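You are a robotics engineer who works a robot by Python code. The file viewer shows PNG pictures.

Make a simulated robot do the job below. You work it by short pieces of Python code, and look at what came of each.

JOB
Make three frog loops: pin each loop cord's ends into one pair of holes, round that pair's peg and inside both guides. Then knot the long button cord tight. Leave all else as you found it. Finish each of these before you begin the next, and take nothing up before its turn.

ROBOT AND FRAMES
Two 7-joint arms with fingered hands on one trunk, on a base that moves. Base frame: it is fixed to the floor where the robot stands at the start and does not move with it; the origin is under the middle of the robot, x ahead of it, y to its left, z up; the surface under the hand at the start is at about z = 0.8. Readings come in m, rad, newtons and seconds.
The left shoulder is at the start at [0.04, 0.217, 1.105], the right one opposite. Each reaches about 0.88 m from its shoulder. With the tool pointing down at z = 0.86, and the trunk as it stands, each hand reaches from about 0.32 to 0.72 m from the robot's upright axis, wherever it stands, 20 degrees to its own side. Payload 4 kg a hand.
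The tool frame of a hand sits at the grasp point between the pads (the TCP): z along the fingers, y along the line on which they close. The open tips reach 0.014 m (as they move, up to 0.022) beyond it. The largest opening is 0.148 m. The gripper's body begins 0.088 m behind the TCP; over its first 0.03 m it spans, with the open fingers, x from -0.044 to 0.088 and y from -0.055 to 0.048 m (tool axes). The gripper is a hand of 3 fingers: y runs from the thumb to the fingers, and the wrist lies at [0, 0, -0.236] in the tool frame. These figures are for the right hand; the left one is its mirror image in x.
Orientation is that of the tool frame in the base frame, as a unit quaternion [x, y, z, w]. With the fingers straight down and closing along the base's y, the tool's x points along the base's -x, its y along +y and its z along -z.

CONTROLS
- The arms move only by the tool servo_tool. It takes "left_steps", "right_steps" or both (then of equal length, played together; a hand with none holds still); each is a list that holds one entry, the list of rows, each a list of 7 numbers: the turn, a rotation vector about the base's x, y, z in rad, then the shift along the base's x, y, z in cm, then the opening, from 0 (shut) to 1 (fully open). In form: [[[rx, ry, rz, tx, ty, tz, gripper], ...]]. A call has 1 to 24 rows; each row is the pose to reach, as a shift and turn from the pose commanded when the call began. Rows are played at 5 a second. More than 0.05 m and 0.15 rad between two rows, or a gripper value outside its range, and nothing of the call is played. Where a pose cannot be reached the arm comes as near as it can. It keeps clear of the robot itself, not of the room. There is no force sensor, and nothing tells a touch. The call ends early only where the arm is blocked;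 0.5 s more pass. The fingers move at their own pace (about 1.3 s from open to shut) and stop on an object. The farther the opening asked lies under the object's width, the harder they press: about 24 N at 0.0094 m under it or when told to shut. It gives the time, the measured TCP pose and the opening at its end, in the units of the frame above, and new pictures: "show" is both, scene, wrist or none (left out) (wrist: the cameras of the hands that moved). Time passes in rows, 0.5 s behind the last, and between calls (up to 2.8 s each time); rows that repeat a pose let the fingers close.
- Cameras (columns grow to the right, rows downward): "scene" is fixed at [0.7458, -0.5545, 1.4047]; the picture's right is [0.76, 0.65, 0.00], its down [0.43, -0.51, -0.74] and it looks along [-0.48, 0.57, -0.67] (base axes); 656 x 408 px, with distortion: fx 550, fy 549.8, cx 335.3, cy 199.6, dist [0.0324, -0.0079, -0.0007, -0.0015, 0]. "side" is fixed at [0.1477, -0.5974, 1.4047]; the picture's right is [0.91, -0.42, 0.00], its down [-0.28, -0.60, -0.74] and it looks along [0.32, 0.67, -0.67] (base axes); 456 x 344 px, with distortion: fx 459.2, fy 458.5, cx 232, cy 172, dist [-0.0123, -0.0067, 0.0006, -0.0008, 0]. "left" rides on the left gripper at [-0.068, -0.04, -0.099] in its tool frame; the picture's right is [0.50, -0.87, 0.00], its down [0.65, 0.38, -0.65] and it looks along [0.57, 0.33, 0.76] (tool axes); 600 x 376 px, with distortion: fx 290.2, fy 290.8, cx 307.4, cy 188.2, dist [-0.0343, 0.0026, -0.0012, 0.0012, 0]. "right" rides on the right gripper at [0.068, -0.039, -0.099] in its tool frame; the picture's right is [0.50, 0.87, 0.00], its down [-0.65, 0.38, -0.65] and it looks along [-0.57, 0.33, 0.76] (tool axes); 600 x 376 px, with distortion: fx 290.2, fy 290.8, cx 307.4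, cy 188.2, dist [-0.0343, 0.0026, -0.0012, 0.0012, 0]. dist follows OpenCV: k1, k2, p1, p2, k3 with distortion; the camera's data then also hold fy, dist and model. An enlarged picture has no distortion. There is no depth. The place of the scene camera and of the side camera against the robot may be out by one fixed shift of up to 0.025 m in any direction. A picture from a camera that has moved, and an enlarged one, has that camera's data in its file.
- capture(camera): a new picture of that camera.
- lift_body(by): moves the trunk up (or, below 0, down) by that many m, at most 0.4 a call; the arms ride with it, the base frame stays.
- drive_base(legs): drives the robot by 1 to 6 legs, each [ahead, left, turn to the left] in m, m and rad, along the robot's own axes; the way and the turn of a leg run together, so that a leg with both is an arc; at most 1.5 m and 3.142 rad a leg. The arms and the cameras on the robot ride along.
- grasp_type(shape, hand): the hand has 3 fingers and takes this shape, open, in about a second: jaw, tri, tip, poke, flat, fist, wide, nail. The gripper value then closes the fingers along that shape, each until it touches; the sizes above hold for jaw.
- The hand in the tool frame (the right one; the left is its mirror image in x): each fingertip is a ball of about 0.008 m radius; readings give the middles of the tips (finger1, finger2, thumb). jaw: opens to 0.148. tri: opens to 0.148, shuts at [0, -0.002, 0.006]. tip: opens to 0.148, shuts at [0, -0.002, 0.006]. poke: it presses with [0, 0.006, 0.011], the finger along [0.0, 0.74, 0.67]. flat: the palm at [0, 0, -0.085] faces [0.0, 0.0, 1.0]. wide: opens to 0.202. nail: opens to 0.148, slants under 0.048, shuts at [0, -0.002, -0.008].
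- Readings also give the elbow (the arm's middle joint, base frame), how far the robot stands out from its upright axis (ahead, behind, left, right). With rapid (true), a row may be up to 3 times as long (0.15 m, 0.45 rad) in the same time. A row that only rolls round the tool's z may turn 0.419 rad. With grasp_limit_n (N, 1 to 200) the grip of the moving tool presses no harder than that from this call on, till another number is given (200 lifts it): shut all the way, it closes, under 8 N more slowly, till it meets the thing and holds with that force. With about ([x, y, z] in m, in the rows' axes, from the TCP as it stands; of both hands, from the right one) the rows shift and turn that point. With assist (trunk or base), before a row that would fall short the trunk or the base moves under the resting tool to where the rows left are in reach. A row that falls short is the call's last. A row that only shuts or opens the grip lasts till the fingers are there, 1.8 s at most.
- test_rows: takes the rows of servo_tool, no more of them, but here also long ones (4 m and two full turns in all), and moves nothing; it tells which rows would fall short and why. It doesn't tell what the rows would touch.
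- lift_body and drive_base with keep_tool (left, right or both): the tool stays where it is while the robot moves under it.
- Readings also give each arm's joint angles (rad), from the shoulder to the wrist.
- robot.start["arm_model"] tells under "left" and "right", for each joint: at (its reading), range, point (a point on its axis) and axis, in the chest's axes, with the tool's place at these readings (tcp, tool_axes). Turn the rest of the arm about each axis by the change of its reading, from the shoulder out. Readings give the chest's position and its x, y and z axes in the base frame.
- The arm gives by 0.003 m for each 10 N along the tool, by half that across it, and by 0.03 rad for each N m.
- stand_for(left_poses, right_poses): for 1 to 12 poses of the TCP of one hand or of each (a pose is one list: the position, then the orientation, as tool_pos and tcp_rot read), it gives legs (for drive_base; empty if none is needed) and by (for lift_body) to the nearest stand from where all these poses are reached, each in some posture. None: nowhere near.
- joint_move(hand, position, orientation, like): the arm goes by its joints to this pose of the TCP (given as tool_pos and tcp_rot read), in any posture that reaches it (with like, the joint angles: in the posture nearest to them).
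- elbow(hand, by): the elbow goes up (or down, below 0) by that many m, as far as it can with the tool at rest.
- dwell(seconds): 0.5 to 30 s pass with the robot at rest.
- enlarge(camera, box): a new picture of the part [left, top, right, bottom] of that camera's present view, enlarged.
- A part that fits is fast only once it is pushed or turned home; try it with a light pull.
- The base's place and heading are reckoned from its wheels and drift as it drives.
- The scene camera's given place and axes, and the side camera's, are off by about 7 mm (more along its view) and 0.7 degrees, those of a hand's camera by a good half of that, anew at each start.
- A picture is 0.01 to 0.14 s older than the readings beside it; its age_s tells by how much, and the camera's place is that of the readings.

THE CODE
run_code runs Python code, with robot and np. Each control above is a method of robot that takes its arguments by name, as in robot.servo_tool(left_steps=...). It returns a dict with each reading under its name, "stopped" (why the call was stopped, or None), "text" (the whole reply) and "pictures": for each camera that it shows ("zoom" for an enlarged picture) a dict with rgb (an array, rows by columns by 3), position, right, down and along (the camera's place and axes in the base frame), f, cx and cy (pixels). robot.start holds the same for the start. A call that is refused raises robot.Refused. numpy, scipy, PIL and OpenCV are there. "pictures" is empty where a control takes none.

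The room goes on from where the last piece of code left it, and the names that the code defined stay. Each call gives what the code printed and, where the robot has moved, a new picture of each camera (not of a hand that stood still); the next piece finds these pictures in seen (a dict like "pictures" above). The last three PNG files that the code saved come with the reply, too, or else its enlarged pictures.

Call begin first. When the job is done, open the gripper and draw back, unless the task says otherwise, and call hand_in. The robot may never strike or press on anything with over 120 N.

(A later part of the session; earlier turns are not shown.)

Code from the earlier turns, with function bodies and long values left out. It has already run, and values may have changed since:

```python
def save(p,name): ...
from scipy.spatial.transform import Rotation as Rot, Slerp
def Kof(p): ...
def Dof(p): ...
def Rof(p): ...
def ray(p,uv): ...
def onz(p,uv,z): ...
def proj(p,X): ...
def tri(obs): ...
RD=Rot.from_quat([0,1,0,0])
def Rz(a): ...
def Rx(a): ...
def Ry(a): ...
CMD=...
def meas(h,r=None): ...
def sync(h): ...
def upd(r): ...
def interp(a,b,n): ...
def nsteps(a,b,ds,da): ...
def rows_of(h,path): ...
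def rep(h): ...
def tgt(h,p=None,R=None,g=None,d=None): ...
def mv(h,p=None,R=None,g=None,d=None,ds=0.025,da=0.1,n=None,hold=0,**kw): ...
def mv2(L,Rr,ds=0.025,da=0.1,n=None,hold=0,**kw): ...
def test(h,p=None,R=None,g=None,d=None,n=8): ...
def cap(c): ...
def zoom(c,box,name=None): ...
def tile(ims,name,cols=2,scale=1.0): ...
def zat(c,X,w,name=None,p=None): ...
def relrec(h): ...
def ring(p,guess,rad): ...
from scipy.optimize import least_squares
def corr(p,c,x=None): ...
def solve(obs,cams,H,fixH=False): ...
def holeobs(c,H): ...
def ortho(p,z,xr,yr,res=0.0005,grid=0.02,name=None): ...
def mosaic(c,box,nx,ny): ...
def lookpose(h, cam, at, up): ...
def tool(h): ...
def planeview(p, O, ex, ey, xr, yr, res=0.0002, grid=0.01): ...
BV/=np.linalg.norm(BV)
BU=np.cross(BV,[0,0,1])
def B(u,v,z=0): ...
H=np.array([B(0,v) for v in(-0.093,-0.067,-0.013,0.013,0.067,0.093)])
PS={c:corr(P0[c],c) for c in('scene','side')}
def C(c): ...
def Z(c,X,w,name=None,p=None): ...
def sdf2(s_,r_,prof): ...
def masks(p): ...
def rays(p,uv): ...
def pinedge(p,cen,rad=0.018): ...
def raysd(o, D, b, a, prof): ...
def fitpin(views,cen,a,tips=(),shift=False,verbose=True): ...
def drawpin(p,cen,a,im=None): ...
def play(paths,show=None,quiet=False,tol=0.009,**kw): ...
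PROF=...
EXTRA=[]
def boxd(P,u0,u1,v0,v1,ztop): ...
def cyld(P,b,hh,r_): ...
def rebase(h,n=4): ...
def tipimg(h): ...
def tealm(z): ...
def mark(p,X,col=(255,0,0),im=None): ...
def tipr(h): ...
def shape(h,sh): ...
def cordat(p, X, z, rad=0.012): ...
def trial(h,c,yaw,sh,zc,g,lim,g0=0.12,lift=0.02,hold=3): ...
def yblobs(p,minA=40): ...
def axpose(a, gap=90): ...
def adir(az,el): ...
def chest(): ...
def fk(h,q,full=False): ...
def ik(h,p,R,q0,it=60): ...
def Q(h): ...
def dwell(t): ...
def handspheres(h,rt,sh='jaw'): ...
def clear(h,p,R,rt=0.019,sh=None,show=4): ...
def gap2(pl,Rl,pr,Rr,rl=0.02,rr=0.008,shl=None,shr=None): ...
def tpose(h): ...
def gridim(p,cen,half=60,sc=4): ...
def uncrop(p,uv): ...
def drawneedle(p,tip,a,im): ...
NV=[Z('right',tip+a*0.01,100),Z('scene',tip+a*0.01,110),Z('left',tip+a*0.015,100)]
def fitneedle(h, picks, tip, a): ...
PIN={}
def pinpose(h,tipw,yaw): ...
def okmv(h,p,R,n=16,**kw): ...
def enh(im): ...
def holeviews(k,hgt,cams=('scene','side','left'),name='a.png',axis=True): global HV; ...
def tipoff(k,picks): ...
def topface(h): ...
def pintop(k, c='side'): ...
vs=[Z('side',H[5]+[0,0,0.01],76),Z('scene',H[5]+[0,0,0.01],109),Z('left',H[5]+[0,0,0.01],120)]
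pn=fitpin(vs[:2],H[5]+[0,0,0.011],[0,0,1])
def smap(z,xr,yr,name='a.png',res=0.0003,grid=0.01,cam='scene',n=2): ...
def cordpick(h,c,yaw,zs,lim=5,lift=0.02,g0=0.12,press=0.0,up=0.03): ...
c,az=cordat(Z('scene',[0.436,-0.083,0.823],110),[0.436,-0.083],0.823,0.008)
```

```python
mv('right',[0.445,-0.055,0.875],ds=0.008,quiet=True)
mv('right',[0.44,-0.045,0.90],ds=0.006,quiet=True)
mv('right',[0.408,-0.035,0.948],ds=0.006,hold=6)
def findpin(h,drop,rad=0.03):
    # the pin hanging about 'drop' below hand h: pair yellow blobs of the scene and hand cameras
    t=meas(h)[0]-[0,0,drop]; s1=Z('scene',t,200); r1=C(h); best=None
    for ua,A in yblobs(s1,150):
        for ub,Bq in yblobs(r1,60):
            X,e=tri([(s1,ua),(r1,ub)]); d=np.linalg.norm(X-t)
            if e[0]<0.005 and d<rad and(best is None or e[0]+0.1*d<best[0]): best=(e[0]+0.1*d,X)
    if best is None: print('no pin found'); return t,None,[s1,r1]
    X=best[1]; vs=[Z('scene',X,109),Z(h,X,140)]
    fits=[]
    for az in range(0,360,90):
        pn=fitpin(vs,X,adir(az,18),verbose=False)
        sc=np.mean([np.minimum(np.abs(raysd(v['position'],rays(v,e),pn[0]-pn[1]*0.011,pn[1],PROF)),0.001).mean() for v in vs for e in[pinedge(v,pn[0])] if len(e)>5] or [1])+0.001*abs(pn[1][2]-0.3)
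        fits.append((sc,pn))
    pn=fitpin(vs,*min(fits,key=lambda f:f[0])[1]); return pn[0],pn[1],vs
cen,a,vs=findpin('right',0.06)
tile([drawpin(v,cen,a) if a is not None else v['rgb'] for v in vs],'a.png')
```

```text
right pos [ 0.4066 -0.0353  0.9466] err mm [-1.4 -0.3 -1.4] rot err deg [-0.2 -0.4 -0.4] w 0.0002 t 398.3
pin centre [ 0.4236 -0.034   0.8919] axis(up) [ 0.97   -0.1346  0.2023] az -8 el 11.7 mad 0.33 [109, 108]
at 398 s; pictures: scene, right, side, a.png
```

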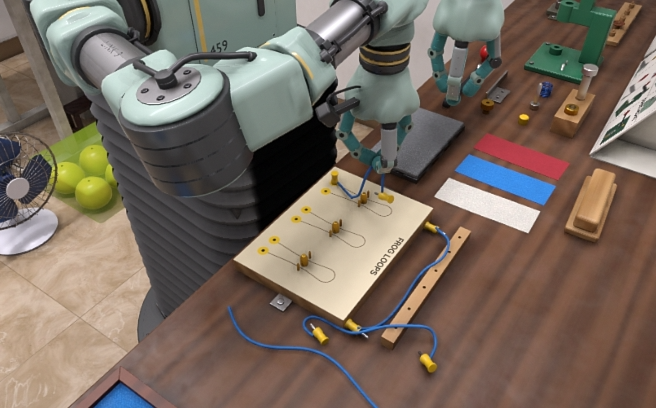

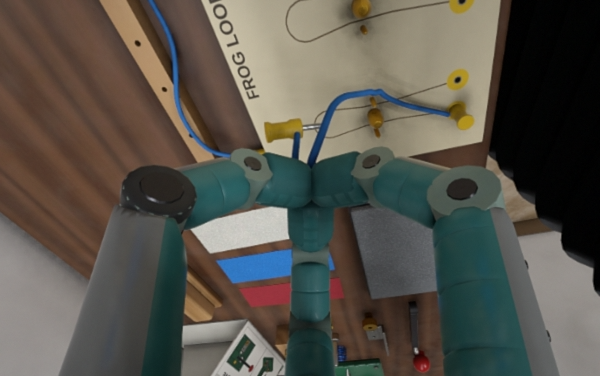

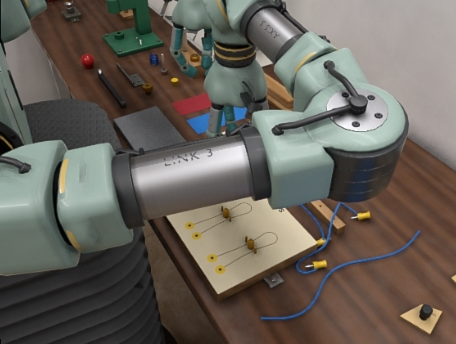

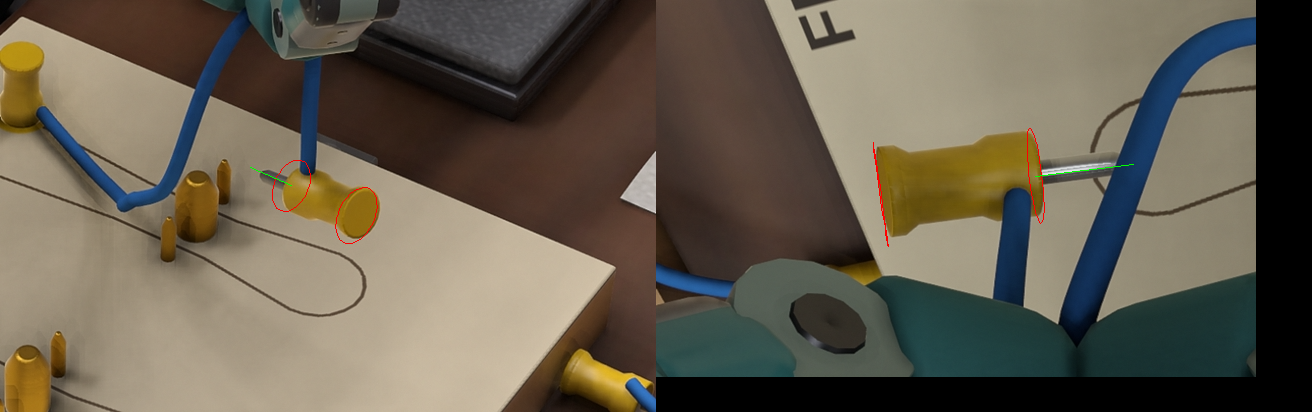

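```python
dwell(2); cen,a,vs=findpin('right',0.06)
for az in(-10,5,20,35):
    for el in(20,30):
        Rg=axpose(adir(az,el),-30); pos=cen+adir(az,el)*0.006
        print(az,el,test('left',pos,Rg,n=20).split('\n')[0][:150],clear('left',np.array(pos),Rg,0.02,show=1),gap2(pos,Rg,*meas('right')))
```

```text
pin centre [ 0.4235 -0.0339  0.8917] axis(up) [ 0.9703 -0.1324  0.2022] az -8 el 11.7 mad 0.32 [109, 108]
-10 20 left hand would fall short: row 17, 18, 19, 20 (row 17: joint 3, 6 at its end (1 is at the shoulder); short by 0.007 m and 0.105 rad; no clear posture [('board', 31.3, 'f1m')] (23.9, 'thm', 'thj')
-10 30 left hand would fall short: row 19, 20 (row 19: joint 3, 6 at its end (1 is at the shoulder); short by 0.012 m and 0.157 rad; no clear posture reaches [('board', 42.3, 'f1d')] (16.7, 'thm', 'thj')
5 20 left hand would fall short: row 19, 20 (row 19: joint 6 at its end (1 is at the shoulder); short by 0.008 m and 0.105 rad; no clear posture reaches th [('board', 32.3, 'f1m')] (25.8, 'thm', 'thj')
5 30 every row is in reach [('board', 42.3, 'f1d')] (18.6, 'thm', 'thj')
20 20 every row is in reach [('board', 31.4, 'f1m')] (26.3, 'f2m', 'f2j')
20 30 every row is in reach [('board', 42.3, 'f1d')] (17.9, 'f2m', 'f2j')
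35 20 every row is in reach [('board', 29.1, 'f1m')] (21.4, 'f2m', 'f2j')
35 30 every row is in reach [('board', 40.9, 'f1m')] (12.7, 'f2m', 'f2j')
at 401 s; pictures: scene, side, 708_zoom.png, 710_zoom.png, 712_zoom.png
```

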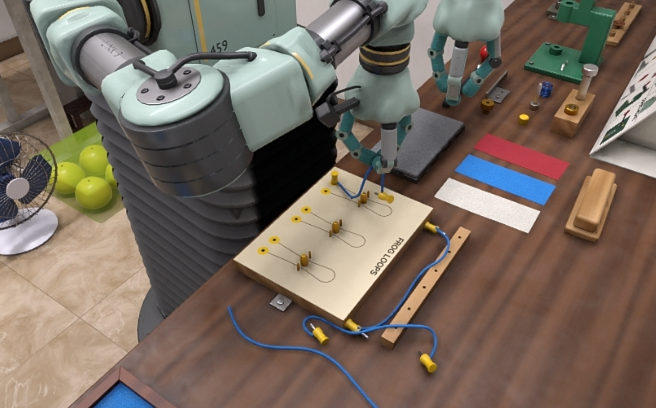

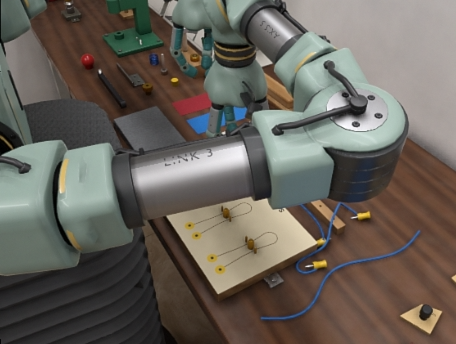

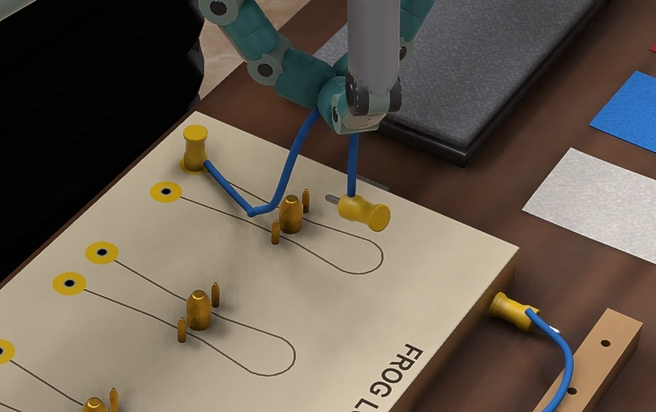

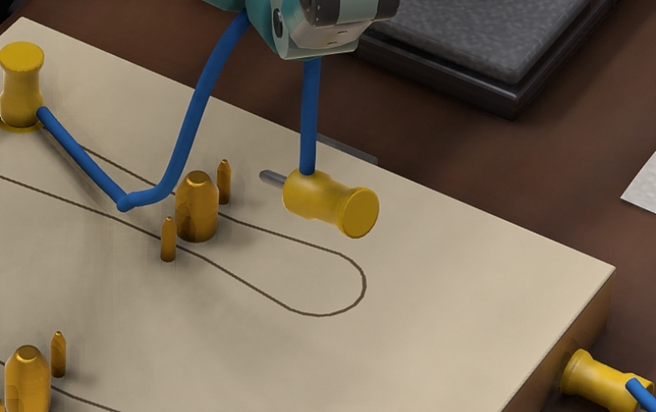

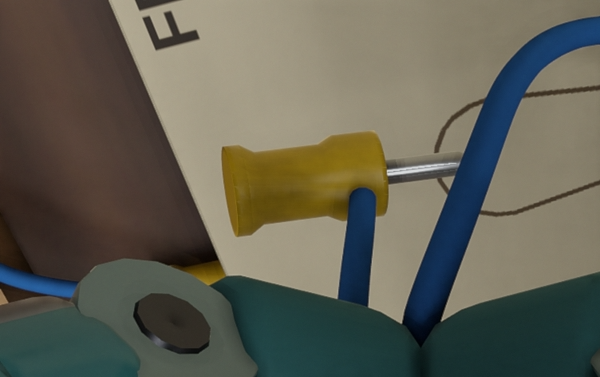

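```python
att=cen-a*0.0075   # point of the pin's axis under the cord
ag=adir(25,19); Rg=axpose(ag,-30); Pg=att+ag*(0.0075+0.0095)
pre=Pg+ag*0.04
for p_ in(pre+[0.02,0.05,0.03],pre): print(gap2(p_,Rg,*meas('right'),0.028),clear('left',p_,Rg,0.028,show=2))
okmv('left',[0.50,0.07,0.95],axpose(adir(70,35),-30),g=0.25,quiet=True)
okmv('left',pre+[0.02,0.04,0.02],Rg,quiet=True)
okmv('left',pre,Rg,ds=0.012,hold=2)
vs=[Z('scene',cen,109),Z('right',cen,160),Z('left',cen,140)]
pn=fitpin(vs,cen,a)
tile([drawpin(v,*pn) for v in vs],'a.png')
```

```text
(55.0, 'f2tip', 'f2m') [('rack', 69.9, 'f1m'), ('board', 85.0, 'f1tip')]
(34.8, 'f2tip', 'f2j') [('rack', 39.0, 'f1m'), ('board', 48.6, 'f1d')]
Traceback (most recent call last):
  File "code56", line 7, in <module>
    okmv('left',pre+[0.02,0.04,0.02],Rg,quiet=True)
    ~~~~^^^^^^^^^^^^^^^^^^^^^^^^^^^^^^^^^^^^^^^^^^^
  File "code45", line 4, in okmv
    if not t.startswith('every'): raise RuntimeError(t)
                                  ^^^^^^^^^^^^^^^^^^^^^
RuntimeError: left hand would fall short: row 15, 16 (row 15: joint 6 at its end (1 is at the shoulder); short by 0.004 m and 0.087 rad; no clear posture reaches the last pose from here; it does with the base 0.1 m ahead and 0.0 to the left; it does with the tool turned by [0.122, -0.454, 0.244] rad about the base axes; with assist the robot looks for a place from which the rows are in reach)
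left fingertips at the last pose, as now bent (base frame): [[0.488, 0.03, 0.903], [0.467, 0.045, 0.94], [0.486, 0.004, 0.941]]
at 406 s; pictures: scene, left, side
```

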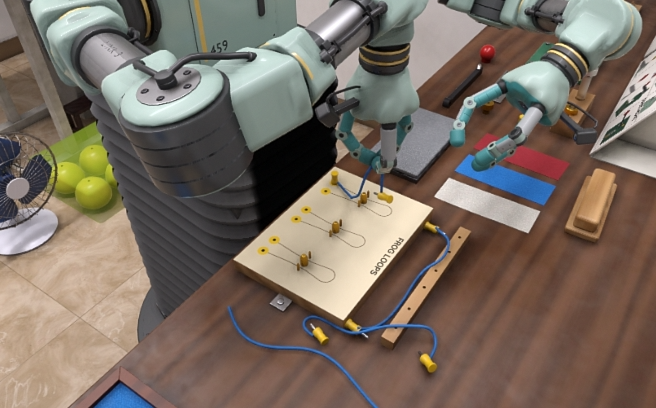

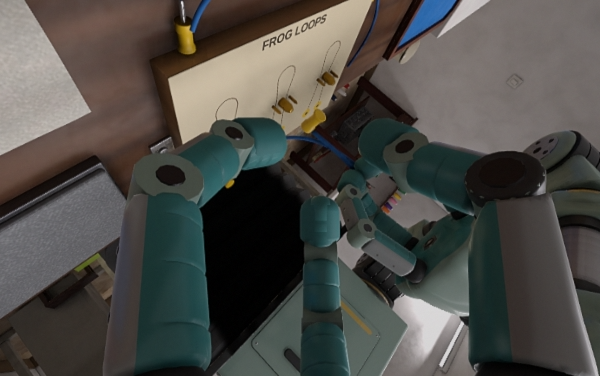

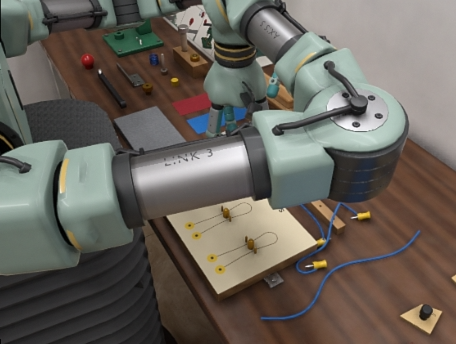

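```python
vs=[Z('scene',cen,109),Z('right',cen,160),Z('left',cen,100)]
cen,a=fitpin(vs,cen,a)
def nudge(cen,a,azp,side,part='needle',lat=0.017,beyond=0.008,g=0.3,go=True):
    # one upper fingertip of the left hand passes the hanging pin; side +1: on the side azp+90 (finger 2), -1: on azp-90 (thumb)
    att=cen-a*0.0075; R=axpose(adir(azp,19),-30); r_=0.008+0.074*g+0.0015
    f=np.array([r_*0.866,r_*0.5,0.0055]) if side>0 else np.array([0,-r_,0.0055])
    base=att+adir(azp+90*side,0)*lat+[0,0,-0.003 if part=='needle' else 0.004]
    P0_=base+adir(azp,0)*0.035-R.apply(f); P1_=base-adir(azp,0)*beyond-R.apply(f)
    for p_ in(P0_,P1_): print(gap2(p_,R,*meas('right'),r_),clear('left',p_,R,r_,show=2))
    if not go: return
    okmv('left',P0_,R,g=g,ds=0.015,quiet=True)
    okmv('left',P1_,R,ds=0.0025,hold=2,quiet=True)
    return P0_,R
nudge(cen,a,80,+1,go=False)
```

```text
pin centre [ 0.4229 -0.0319  0.8893] axis(up) [ 0.9503 -0.1424  0.2769] az -9 el 16.1 mad 0.27 [110, 97, 105]
(51.9, 'f2m', 'f2j') [('board', -1.1, 'f1m'), ('table', 15.3, 'f1m')]
(34.7, 'f2m', 'f2j') [('board', -5.4, 'f1m'), ('table', 15.3, 'f1m')]
at 406 s; pictures: 726_zoom.png, 728_zoom.png, 730_zoom.png
```

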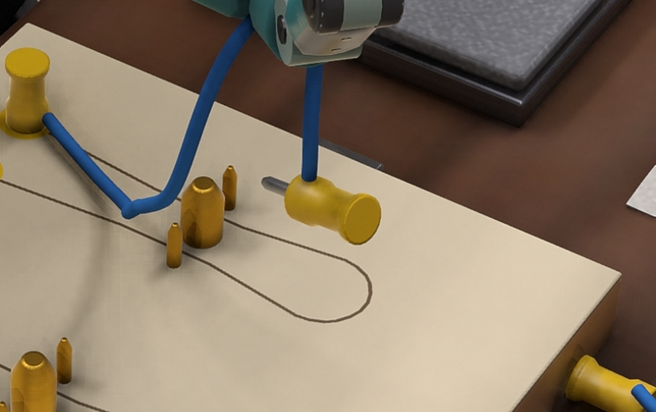

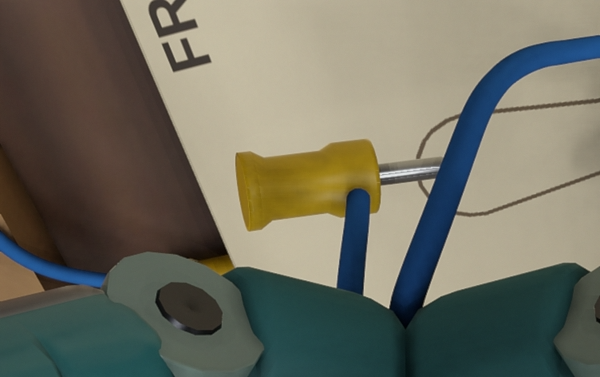

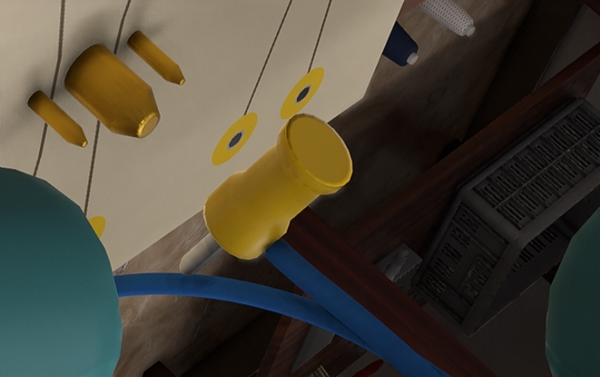

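```python
mv('right',[0.402,-0.030,0.963],ds=0.003,hold=4,quiet=True)
cen=cen+[-0.006,0.005,0.015]
vs=[Z('scene',cen,109),Z('right',cen,160),Z('left',cen,100)]
cen,a=fitpin(vs,cen,a)
def nudge(cen,a,azp,side,part='needle',lat=0.017,beyond=0.008,g=0.25,el=28,go=True):
    att=cen-a*0.0075; R=axpose(adir(azp,el),-30); r_=0.008+0.074*g+0.0015
    f=np.array([r_*0.866,r_*0.5,0.0055]) if side>0 else np.array([0,-r_,0.0055])
    base=att+adir(azp+90*side,0)*lat+[0,0,-0.003 if part=='needle' else 0.004]
    P0_=base+adir(azp,0)*0.035-R.apply(f); P1_=base-adir(azp,0)*beyond-R.apply(f); ok=True
    for p_ in(P0_,P1_):
        g_,c_=gap2(p_,R,*meas('right'),r_),clear('left',p_,R,r_,show=2); print(g_,c_); ok&=g_[0]>5 and c_[0][1]>4
    if not(go and ok): return
    okmv('left',P0_+adir(azp,20)*0.02,R,g=g,ds=0.015,quiet=True); okmv('left',P0_,R,ds=0.015,quiet=True)
    okmv('left',P1_,R,ds=0.0025,hold=2,quiet=True)
    return P0_,R
o=nudge(cen,a,75,+1)
tile([Z('scene',cen,109),Z('right',cen,160),Z('left',cen,160)],'a.png')
```

```text
pin centre [ 0.4177 -0.0272  0.9048] axis(up) [ 0.9516 -0.1322  0.2776] az -8 el 16.1 mad 0.26 [114, 98, 98]
(48.4, 'f2m', 'f2j') [('board', 29.3, 'f1m'), ('table', 46.4, 'f1m')]
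(26.5, 'palm', 'f2m') [('board', 25.7, 'f1m'), ('table', 46.4, 'f1m')]
at 416 s; pictures: scene, right, left, side, a.png
```

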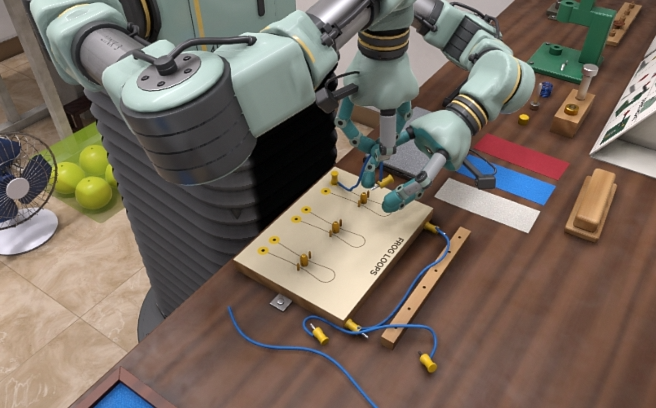

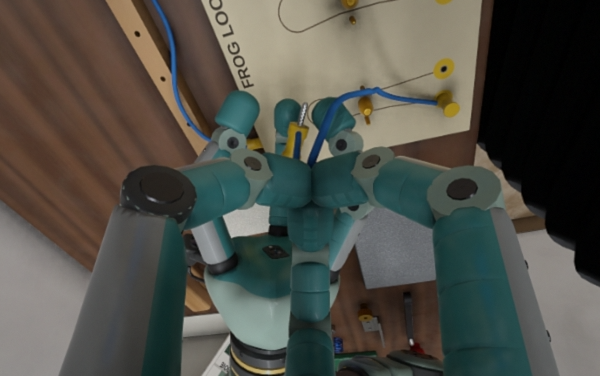

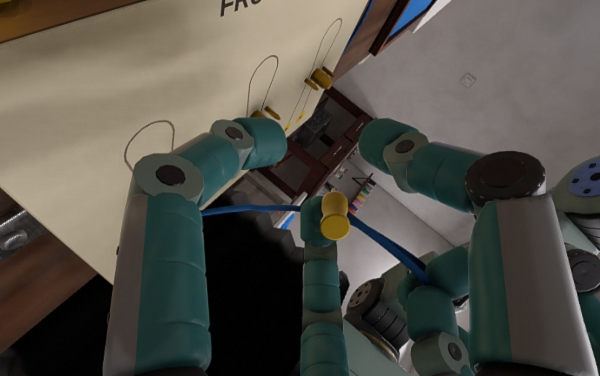

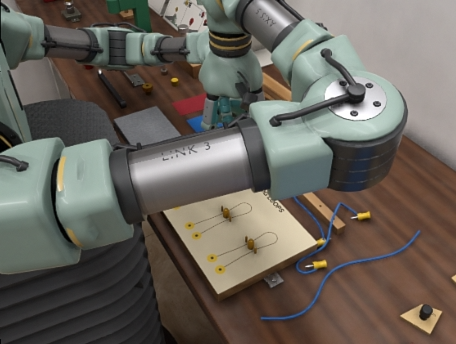

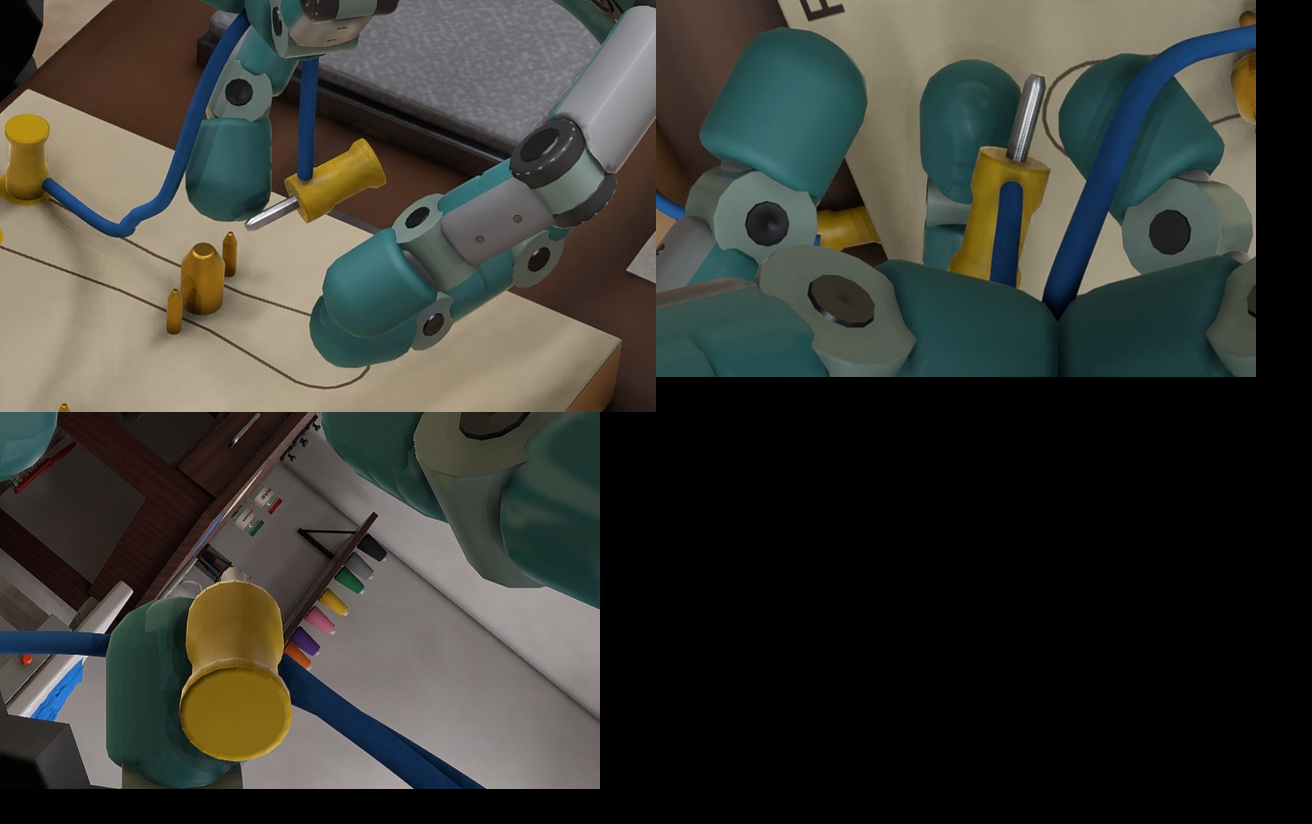

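```python
vs=[Z('scene',cen,109),Z('right',cen,160),Z('left',cen,160)]
cen,a=fitpin(vs,cen+[-0.005,0.007,0],adir(65,17))
def graspplan(cen,a,az=None):
    az=np.degrees(np.arctan2(a[1],a[0])) if az is None else az
    ag=adir(az,18); Rg=axpose(ag,-30); Pg=cen-a*0.0075+ag*(0.0075+0.0095); return Pg,Rg,ag
Pg,Rg,ag=graspplan(cen,a)
print(gap2(Pg,Rg,*meas('right'),0.026),clear('left',Pg,Rg,0.026,show=2))
okmv('left',Pg,Rg,ds=0.004,da=0.03,quiet=True)
mv('left',g=0.16,hold=2)
vs=[Z('scene',cen,109),Z('right',cen,160),Z('left',cen,160)]
cen2,a2=fitpin(vs,cen,a); t,R=tpose('left'); print(R.inv().apply(cen2-t)*1000,R.inv().apply(-a2))
tile([drawpin(v,cen2,a2) for v in vs],'a.png')
```

```text
pin centre [ 0.4131 -0.0189  0.9057] axis(up) [0.3749 0.8979 0.2308] az 67 el 13.3 mad 0.23 [131, 146, 104]
(27.5, 'f2m', 'f2j') [('board', 36.0, 'f1m'), ('peg2', 56.0, 'f1tip')]
left pos [ 0.4169 -0.0129  0.9097] err mm [ 0.3 -2.2  0.5] rot err deg [-0.   0.1 -0. ] w 0.0228 t 418.7
pin centre [ 0.4124 -0.0171  0.903 ] axis(up) [0.3123 0.8942 0.3206] az 71 el 18.7 mad 0.46 [166, 111, 107]
[-2.2662  3.2993  8.4058] [-0.0389 -0.0425  0.9983]
at 419 s; pictures: scene, left, side, a.png
```

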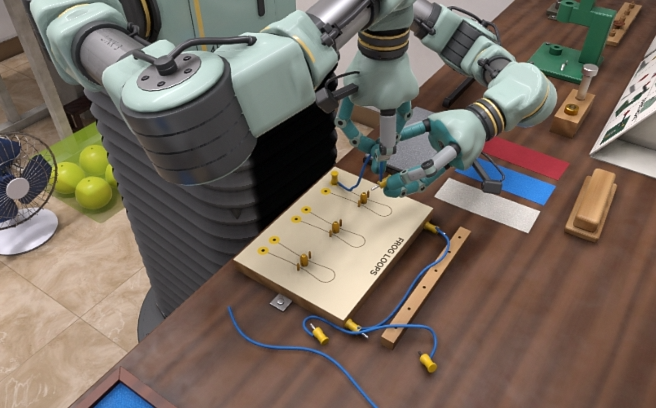

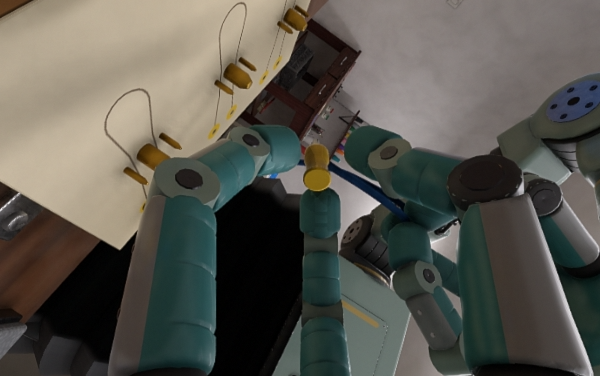

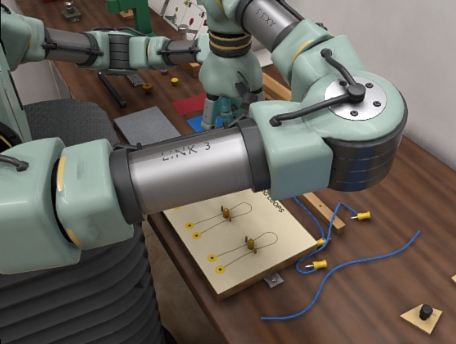

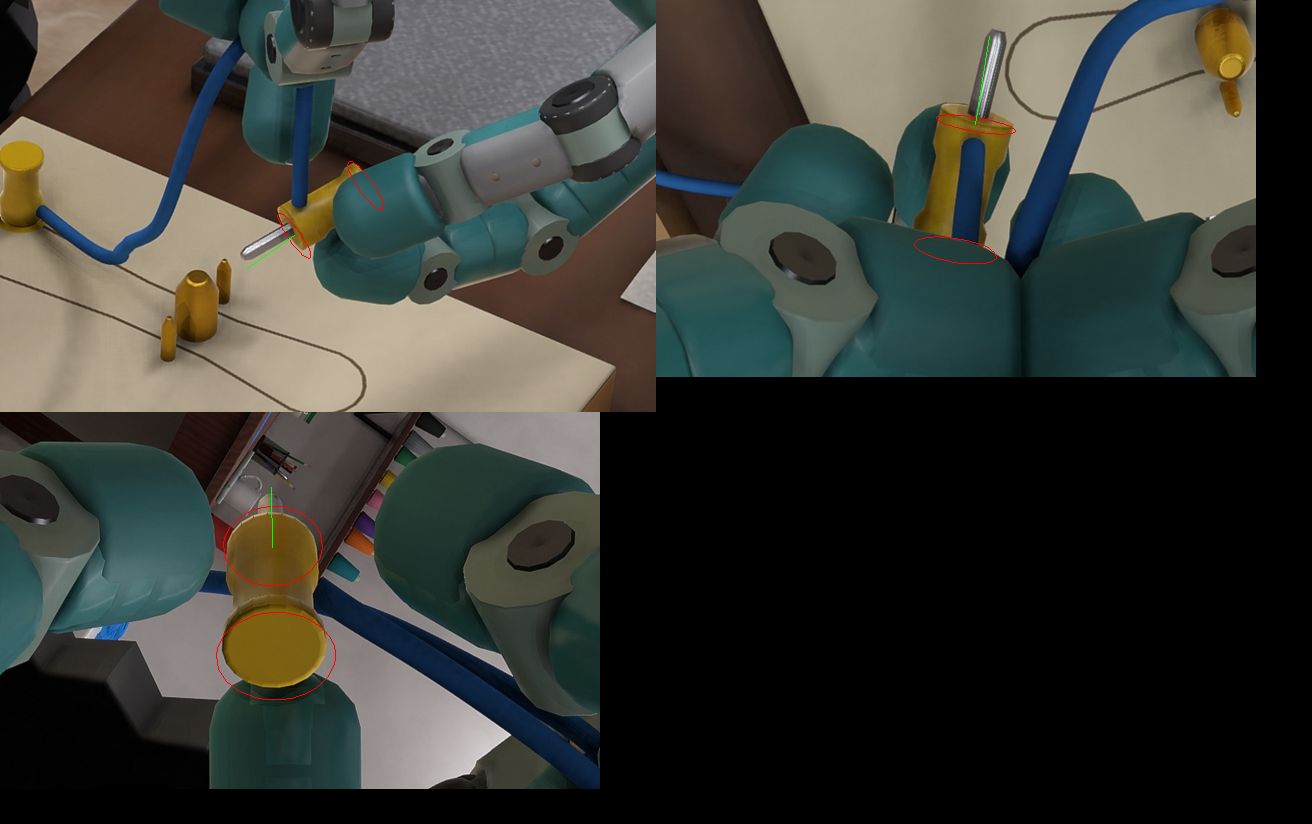

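```python
mv('left',d=R.apply([-0.002,0.0022,0]),n=2,hold=1,quiet=True)
mv('left',g=0.0,hold=4,grasp_limit_n=10); print(tipr('left'))
def needleviews(cams=('right','scene','left')):
    global NV,NT
    t,R=tpose('left'); tip=t+R.apply([0,0,0.031]); a=-R.apply([0,0,1]); NT=(tip,a); NV=[];ims=[]
    for c in cams:
        d_=0.02 if c=='left' else 0.008; v=Z(c,tip+a*d_,{'scene':109,'side':76}.get(c,100)); dep=(tip-v['position'])@v['along']
        half=min(int(0.016*v['f']/dep),165); NV.append(v); ims.append(drawneedle(v,tip,a,gridim(v,tip+a*d_,half,240/half)))
    tile(ims,'a.png',cols=3)
needleviews()
```

```text
left pos [ 0.4168 -0.0111  0.9069] err mm [ 0.7 -1.6  0.3] rot err deg [-0.   0.1 -0. ] w 0.0032 t 422.1
(array([8.6, 9.9, 8.8]), array([6.2, 5.9, 4.7]), 0.0032)
at 422 s; pictures: scene, left, side, a.png
```

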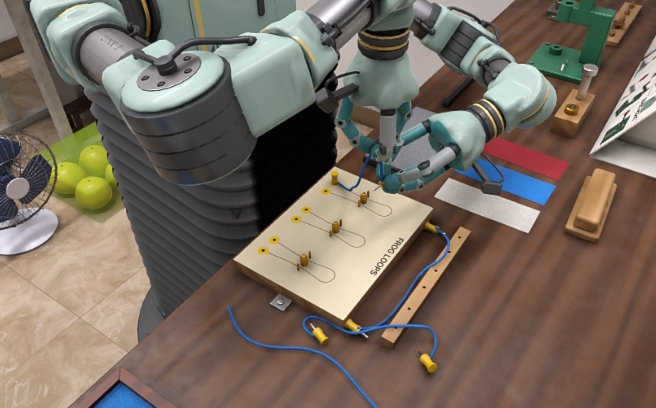

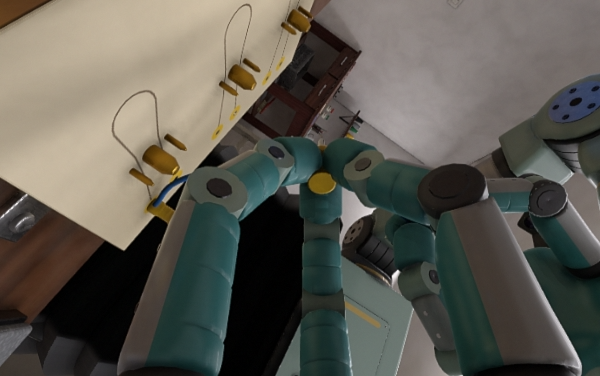

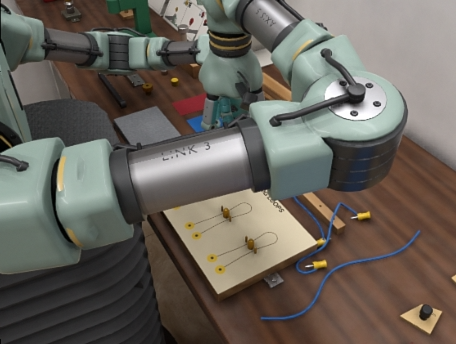

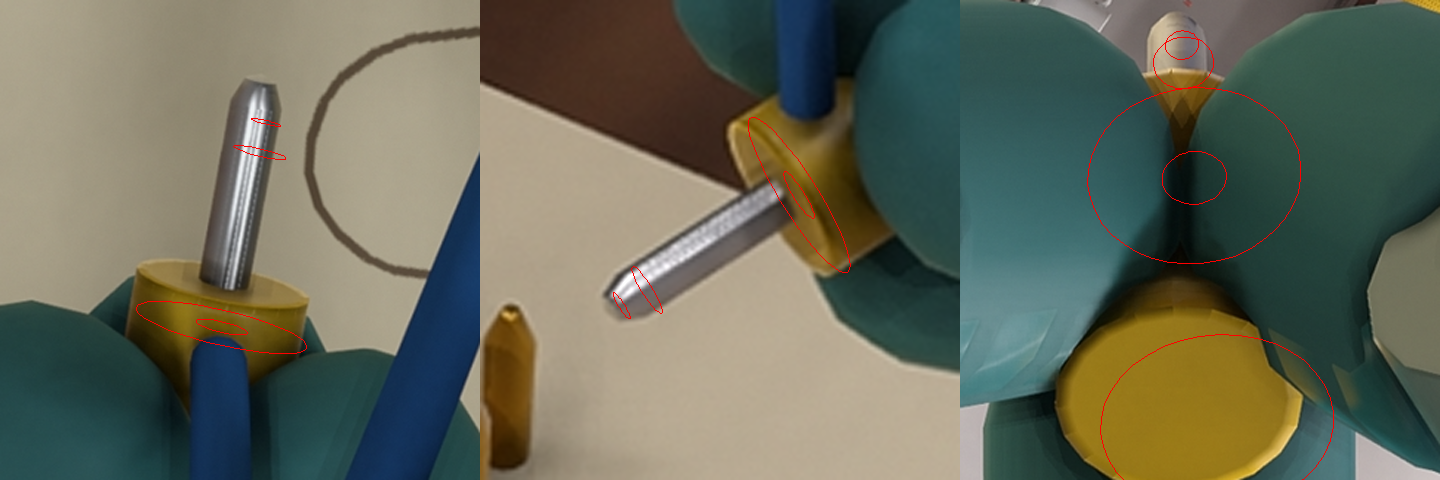

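```python
def fitneedle(h,picks,tip,a):
    vs=[]
    for p,_,_ in picks:
        if not any(p is v for v in vs): vs.append(p)
    def f(x):
        aa=Rot.from_rotvec(x[3:6]).apply(a); r=[]
        for p,uv,s_ in picks:
            k=[p is v for v in vs].index(True); X=tip+x[:3]+aa*s_
            r.append(((proj(p,X)-uv)*((X-p['position'])@p['along'])/p['f']*1000+x[6+2*k:8+2*k])/0.2)
        return np.r_[np.concatenate(r),x[3:6]@a*100,x[6:]/1.2]
    s_=least_squares(f,np.zeros(6+2*len(vs)),x_scale=[.001]*3+[.1]*3+[1]*2*len(vs))
    T=tip+s_.x[:3]; A=Rot.from_rotvec(s_.x[3:6]).apply(a); t,R=tpose(h)
    print('tip in tool',R.inv().apply(T-t)*1000,'axis',R.inv().apply(-A),'res',np.round(s_.fun,1)); return R.inv().apply(T-t),R.inv().apply(-A)
def setpin(pk):
    picks=[]
    for v,(tu,bu) in zip(NV,pk):
        if tu: picks.append((v,uncrop(v,tu),0))
        if bu: picks.append((v,uncrop(v,bu),0.0355 if v['cam']=='left' else 0.014))
    PIN['left']=fitneedle('left',picks,*NT)
setpin([((259,80),(224,284)),((134,307),(300,197)),((216,25),(219,402))])
mv('right',g=0.15,hold=2,quiet=True)
mv('right',d=[0.0,-0.03,0.04],quiet=True)
mv('right',[0.45,-0.30,1.03],Rz(60)*RD,quiet=True)
p_,R_=pinpose('left',B(0.125,0.06,0.055),126)
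okmv('left',p_,R_,ds=0.012,da=0.08,quiet=True)
Z('scene',B(0.08,0.06,0.02),160,'a.png');
```

```text
tip in tool [-0.2699 -0.0802 32.8693] axis [ 0.0093 -0.0463  0.9989] res [ 0.5 -0.4 -0.4  0.5 -1.5  0.2  1.4 -0.1  0.2 -0.5 -0.2  0.5  0.  -0.5 -0.8  0.5 -0.9 -0.1 -0.1]
at 434 s; pictures: scene, right, left, side, a.png
```

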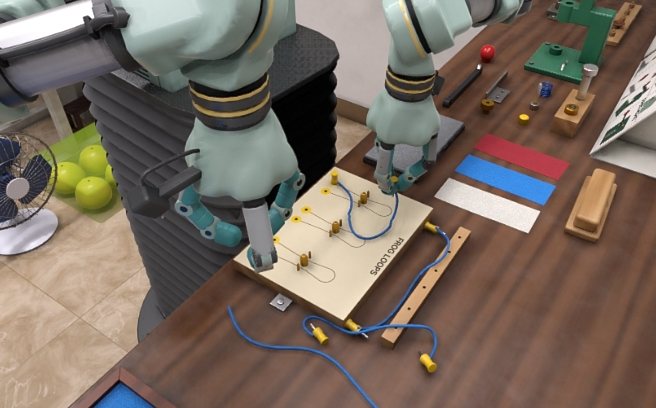

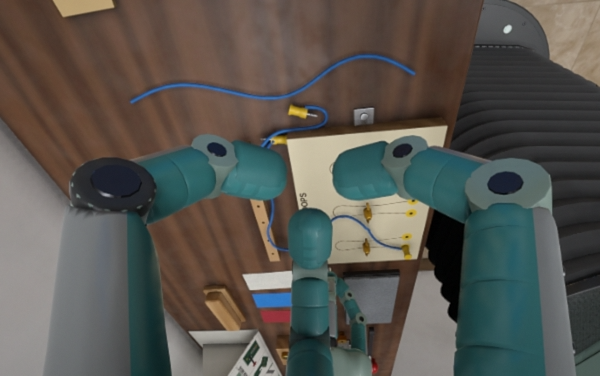

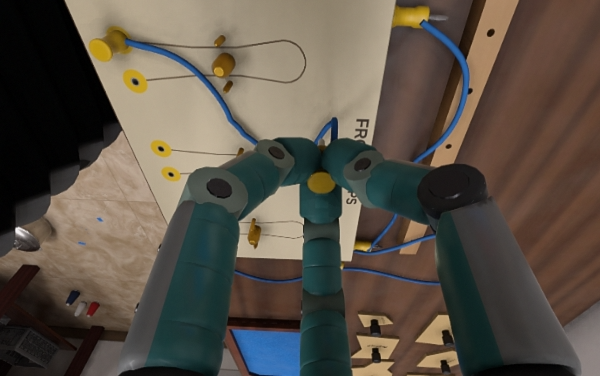

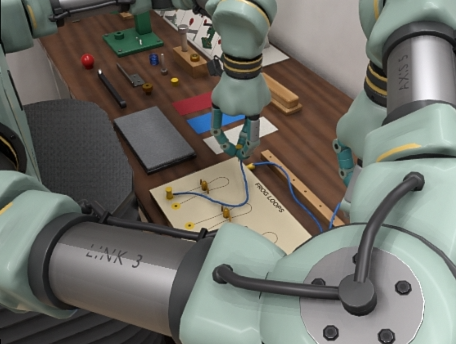

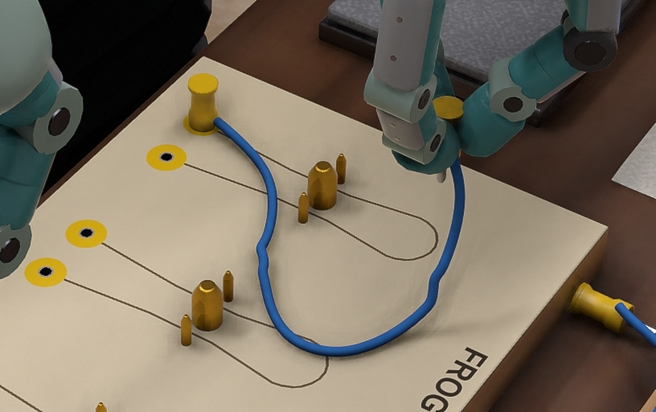

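```python
def pinto(u,v,z,yaw=126,**kw):
    p_,R_=pinpose('left',B(u,v,z),yaw); return okmv('left',p_,R_,**kw)
pinto(0.15,0.07,0.11,ds=0.012,quiet=True)
pinto(0.185,0.095,0.125,ds=0.008,quiet=True)
a1=Z('scene',B(0.09,0.08,0.05),200)
pinto(0.212,0.088,0.08,ds=0.008,quiet=True)
a2=Z('scene',B(0.09,0.08,0.04),200); a3=Z('left',B(0.065,0.08,0.0),200)
tile([a1,a2,a3],'a.png')
```

```text
at 439 s; pictures: scene, left, side, a.png
```

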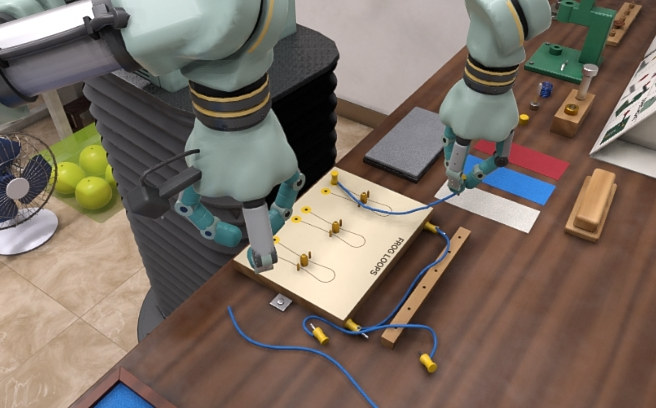

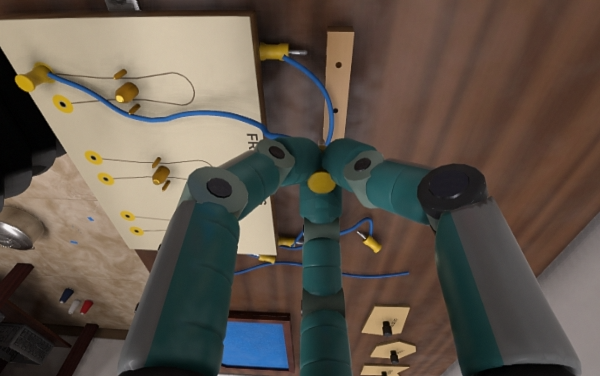

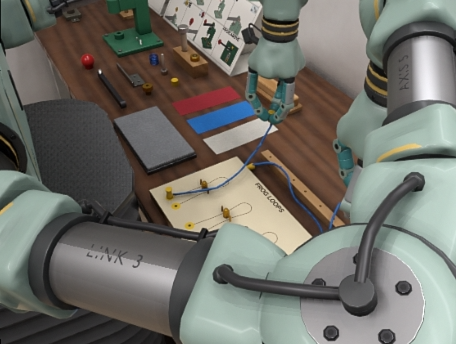

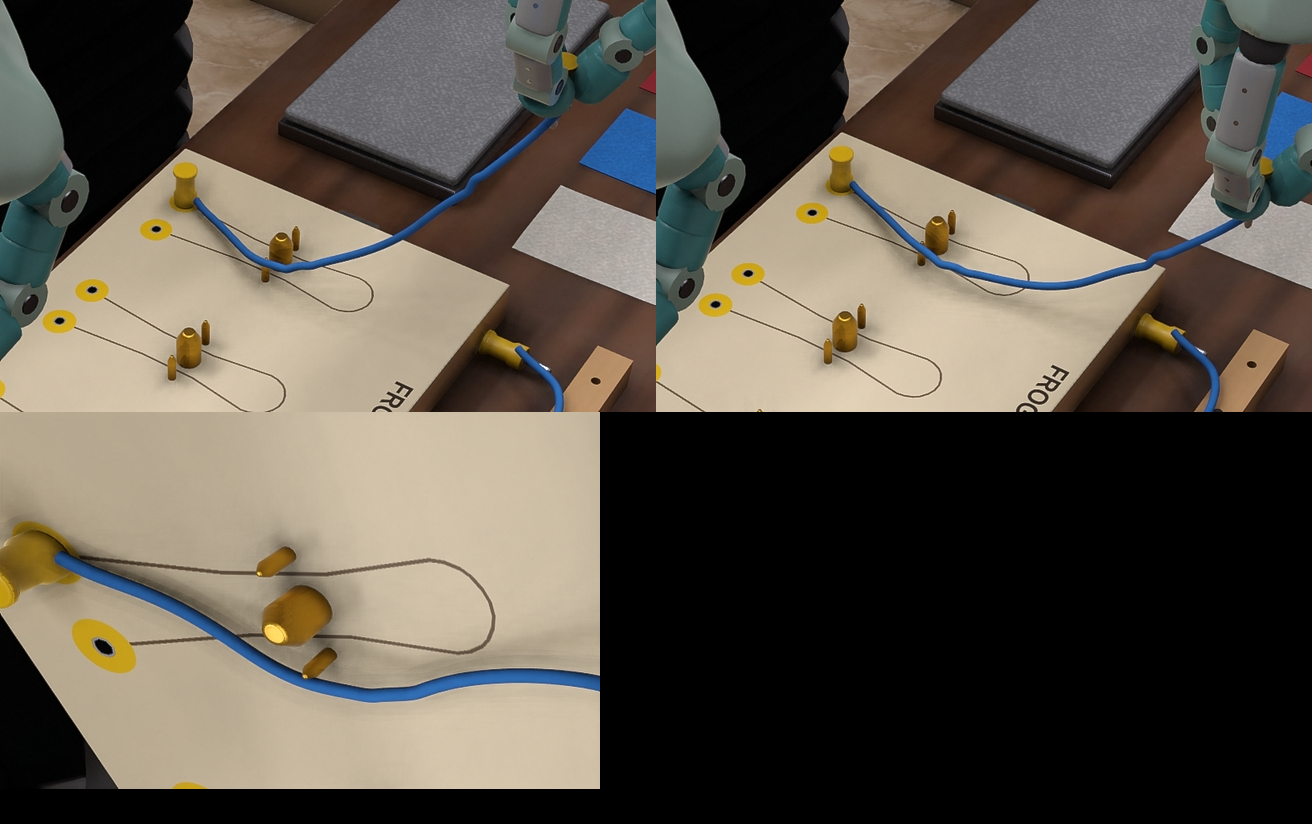

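```python
A5=B(0.007,0.093,0.0035)
def attpos(): 
    t,R=CMD['left'][:2]; return t+R.apply(PIN['left'][0]-PIN['left'][1]*0.0175+0.007*np.array([0.866,-0.5,0]))
def attto(X,yaw=126,**kw):
    p_,R_=pinpose('left',X,yaw); off=R_.apply(-PIN['left'][1]*0.0175+0.007*np.array([0.866,-0.5,0])); return okmv('left',p_-off,R_,**kw)
def arcpt(A,L,el,azb): return A+L*(np.cos(np.radians(el))*(BU*np.cos(np.radians(azb))+BV*np.sin(np.radians(azb)))+np.array([0,0,np.sin(np.radians(el))]))
print(np.linalg.norm(attpos()-A5))
attto(arcpt(A5,0.236,40,-8),ds=0.012,quiet=True)
attto(arcpt(A5,0.240,55,-4),ds=0.012,quiet=True)
ims=[Z('scene',B(0.07,0.08,0.08),220)]
attto(arcpt(A5,0.246,55,-3),ds=0.004,hold=2)
ims+=[Z('scene',B(0.07,0.08,0.08),220),Z('left',B(0.065,0.08,0.03),200)]
tile(ims,'a.png')
```

```text
0.23113436735785528
left pos [0.438  0.0181 1.0423] err mm [ 1.  -0.7  0.7] rot err deg [ 0.  -0.1 -0.3] w 0.0033 t 444.9
at 445 s; pictures: scene, left, side, a.png
```

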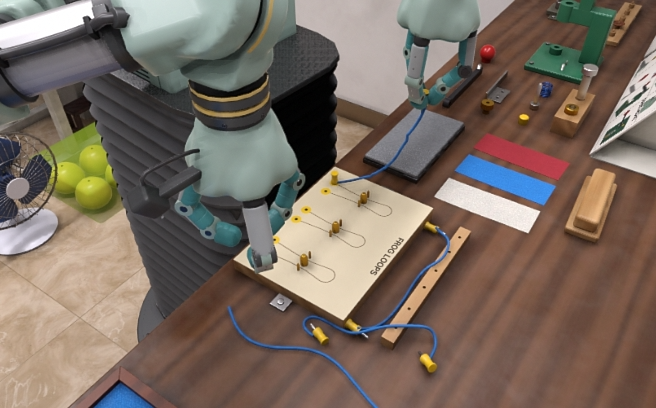

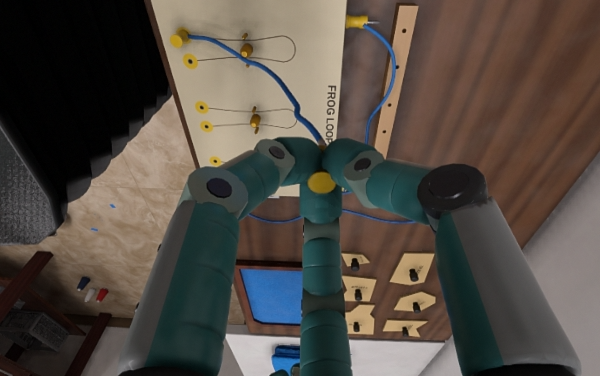

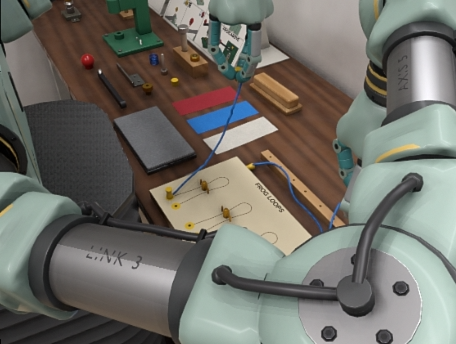

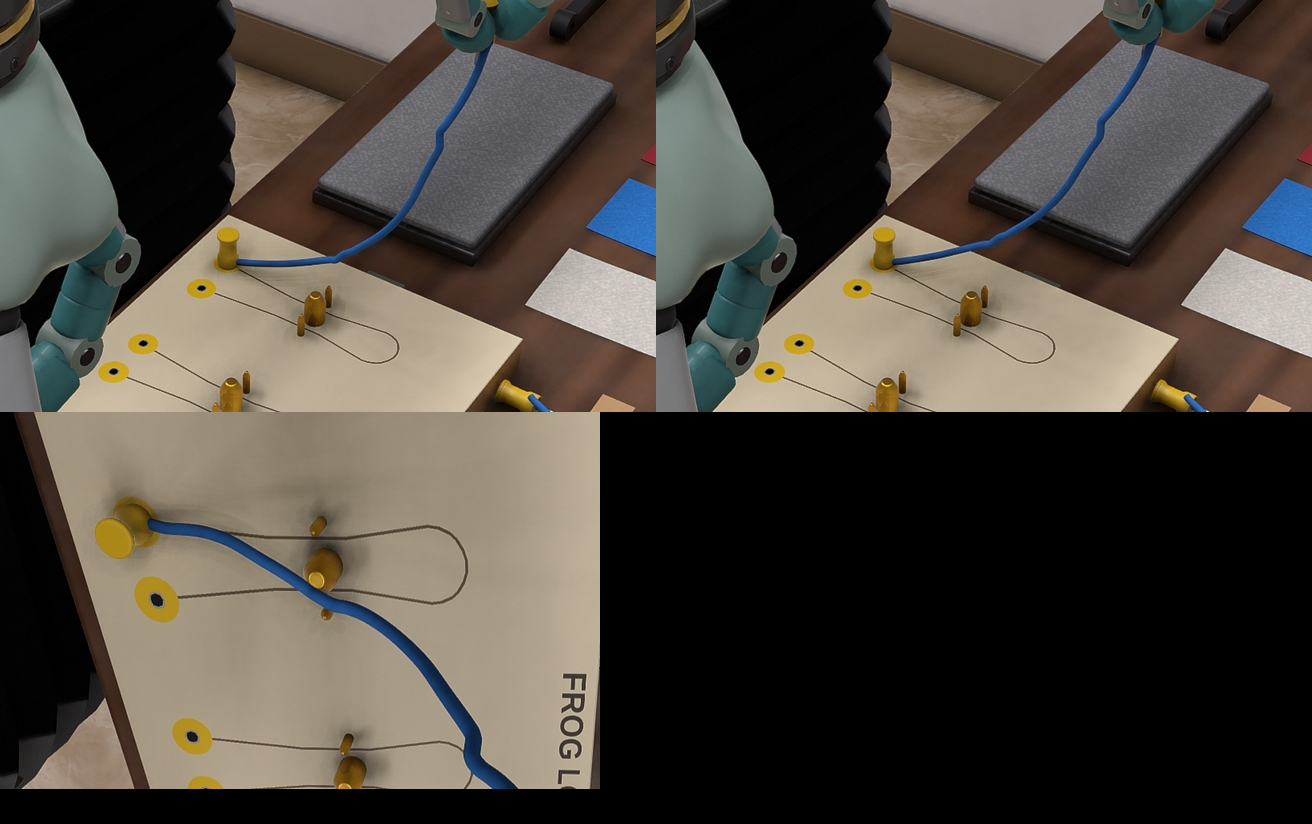

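```python
attto(arcpt(A5,0.255,55,-3),ds=0.003,hold=2)
ims=[Z('scene',B(0.07,0.08,0.08),220)]
for el in(47,39,31,25): attto(arcpt(A5,0.255,el,-3),ds=0.01,quiet=True)
ims+=[Z('scene',B(0.065,0.08,0.02),109),Z('left',B(0.065,0.08,0.01),130),Z('side',B(0.065,0.08,0.02),80)]
tile(ims,'a.png')
```

```text
left pos [0.4426 0.0186 1.0508] err mm [ 0.4 -0.5  1.9] rot err deg [ 0.  -0.1 -0.3] w 0.0033 t 446.0
at 451 s; pictures: scene, left, side, a.png
```

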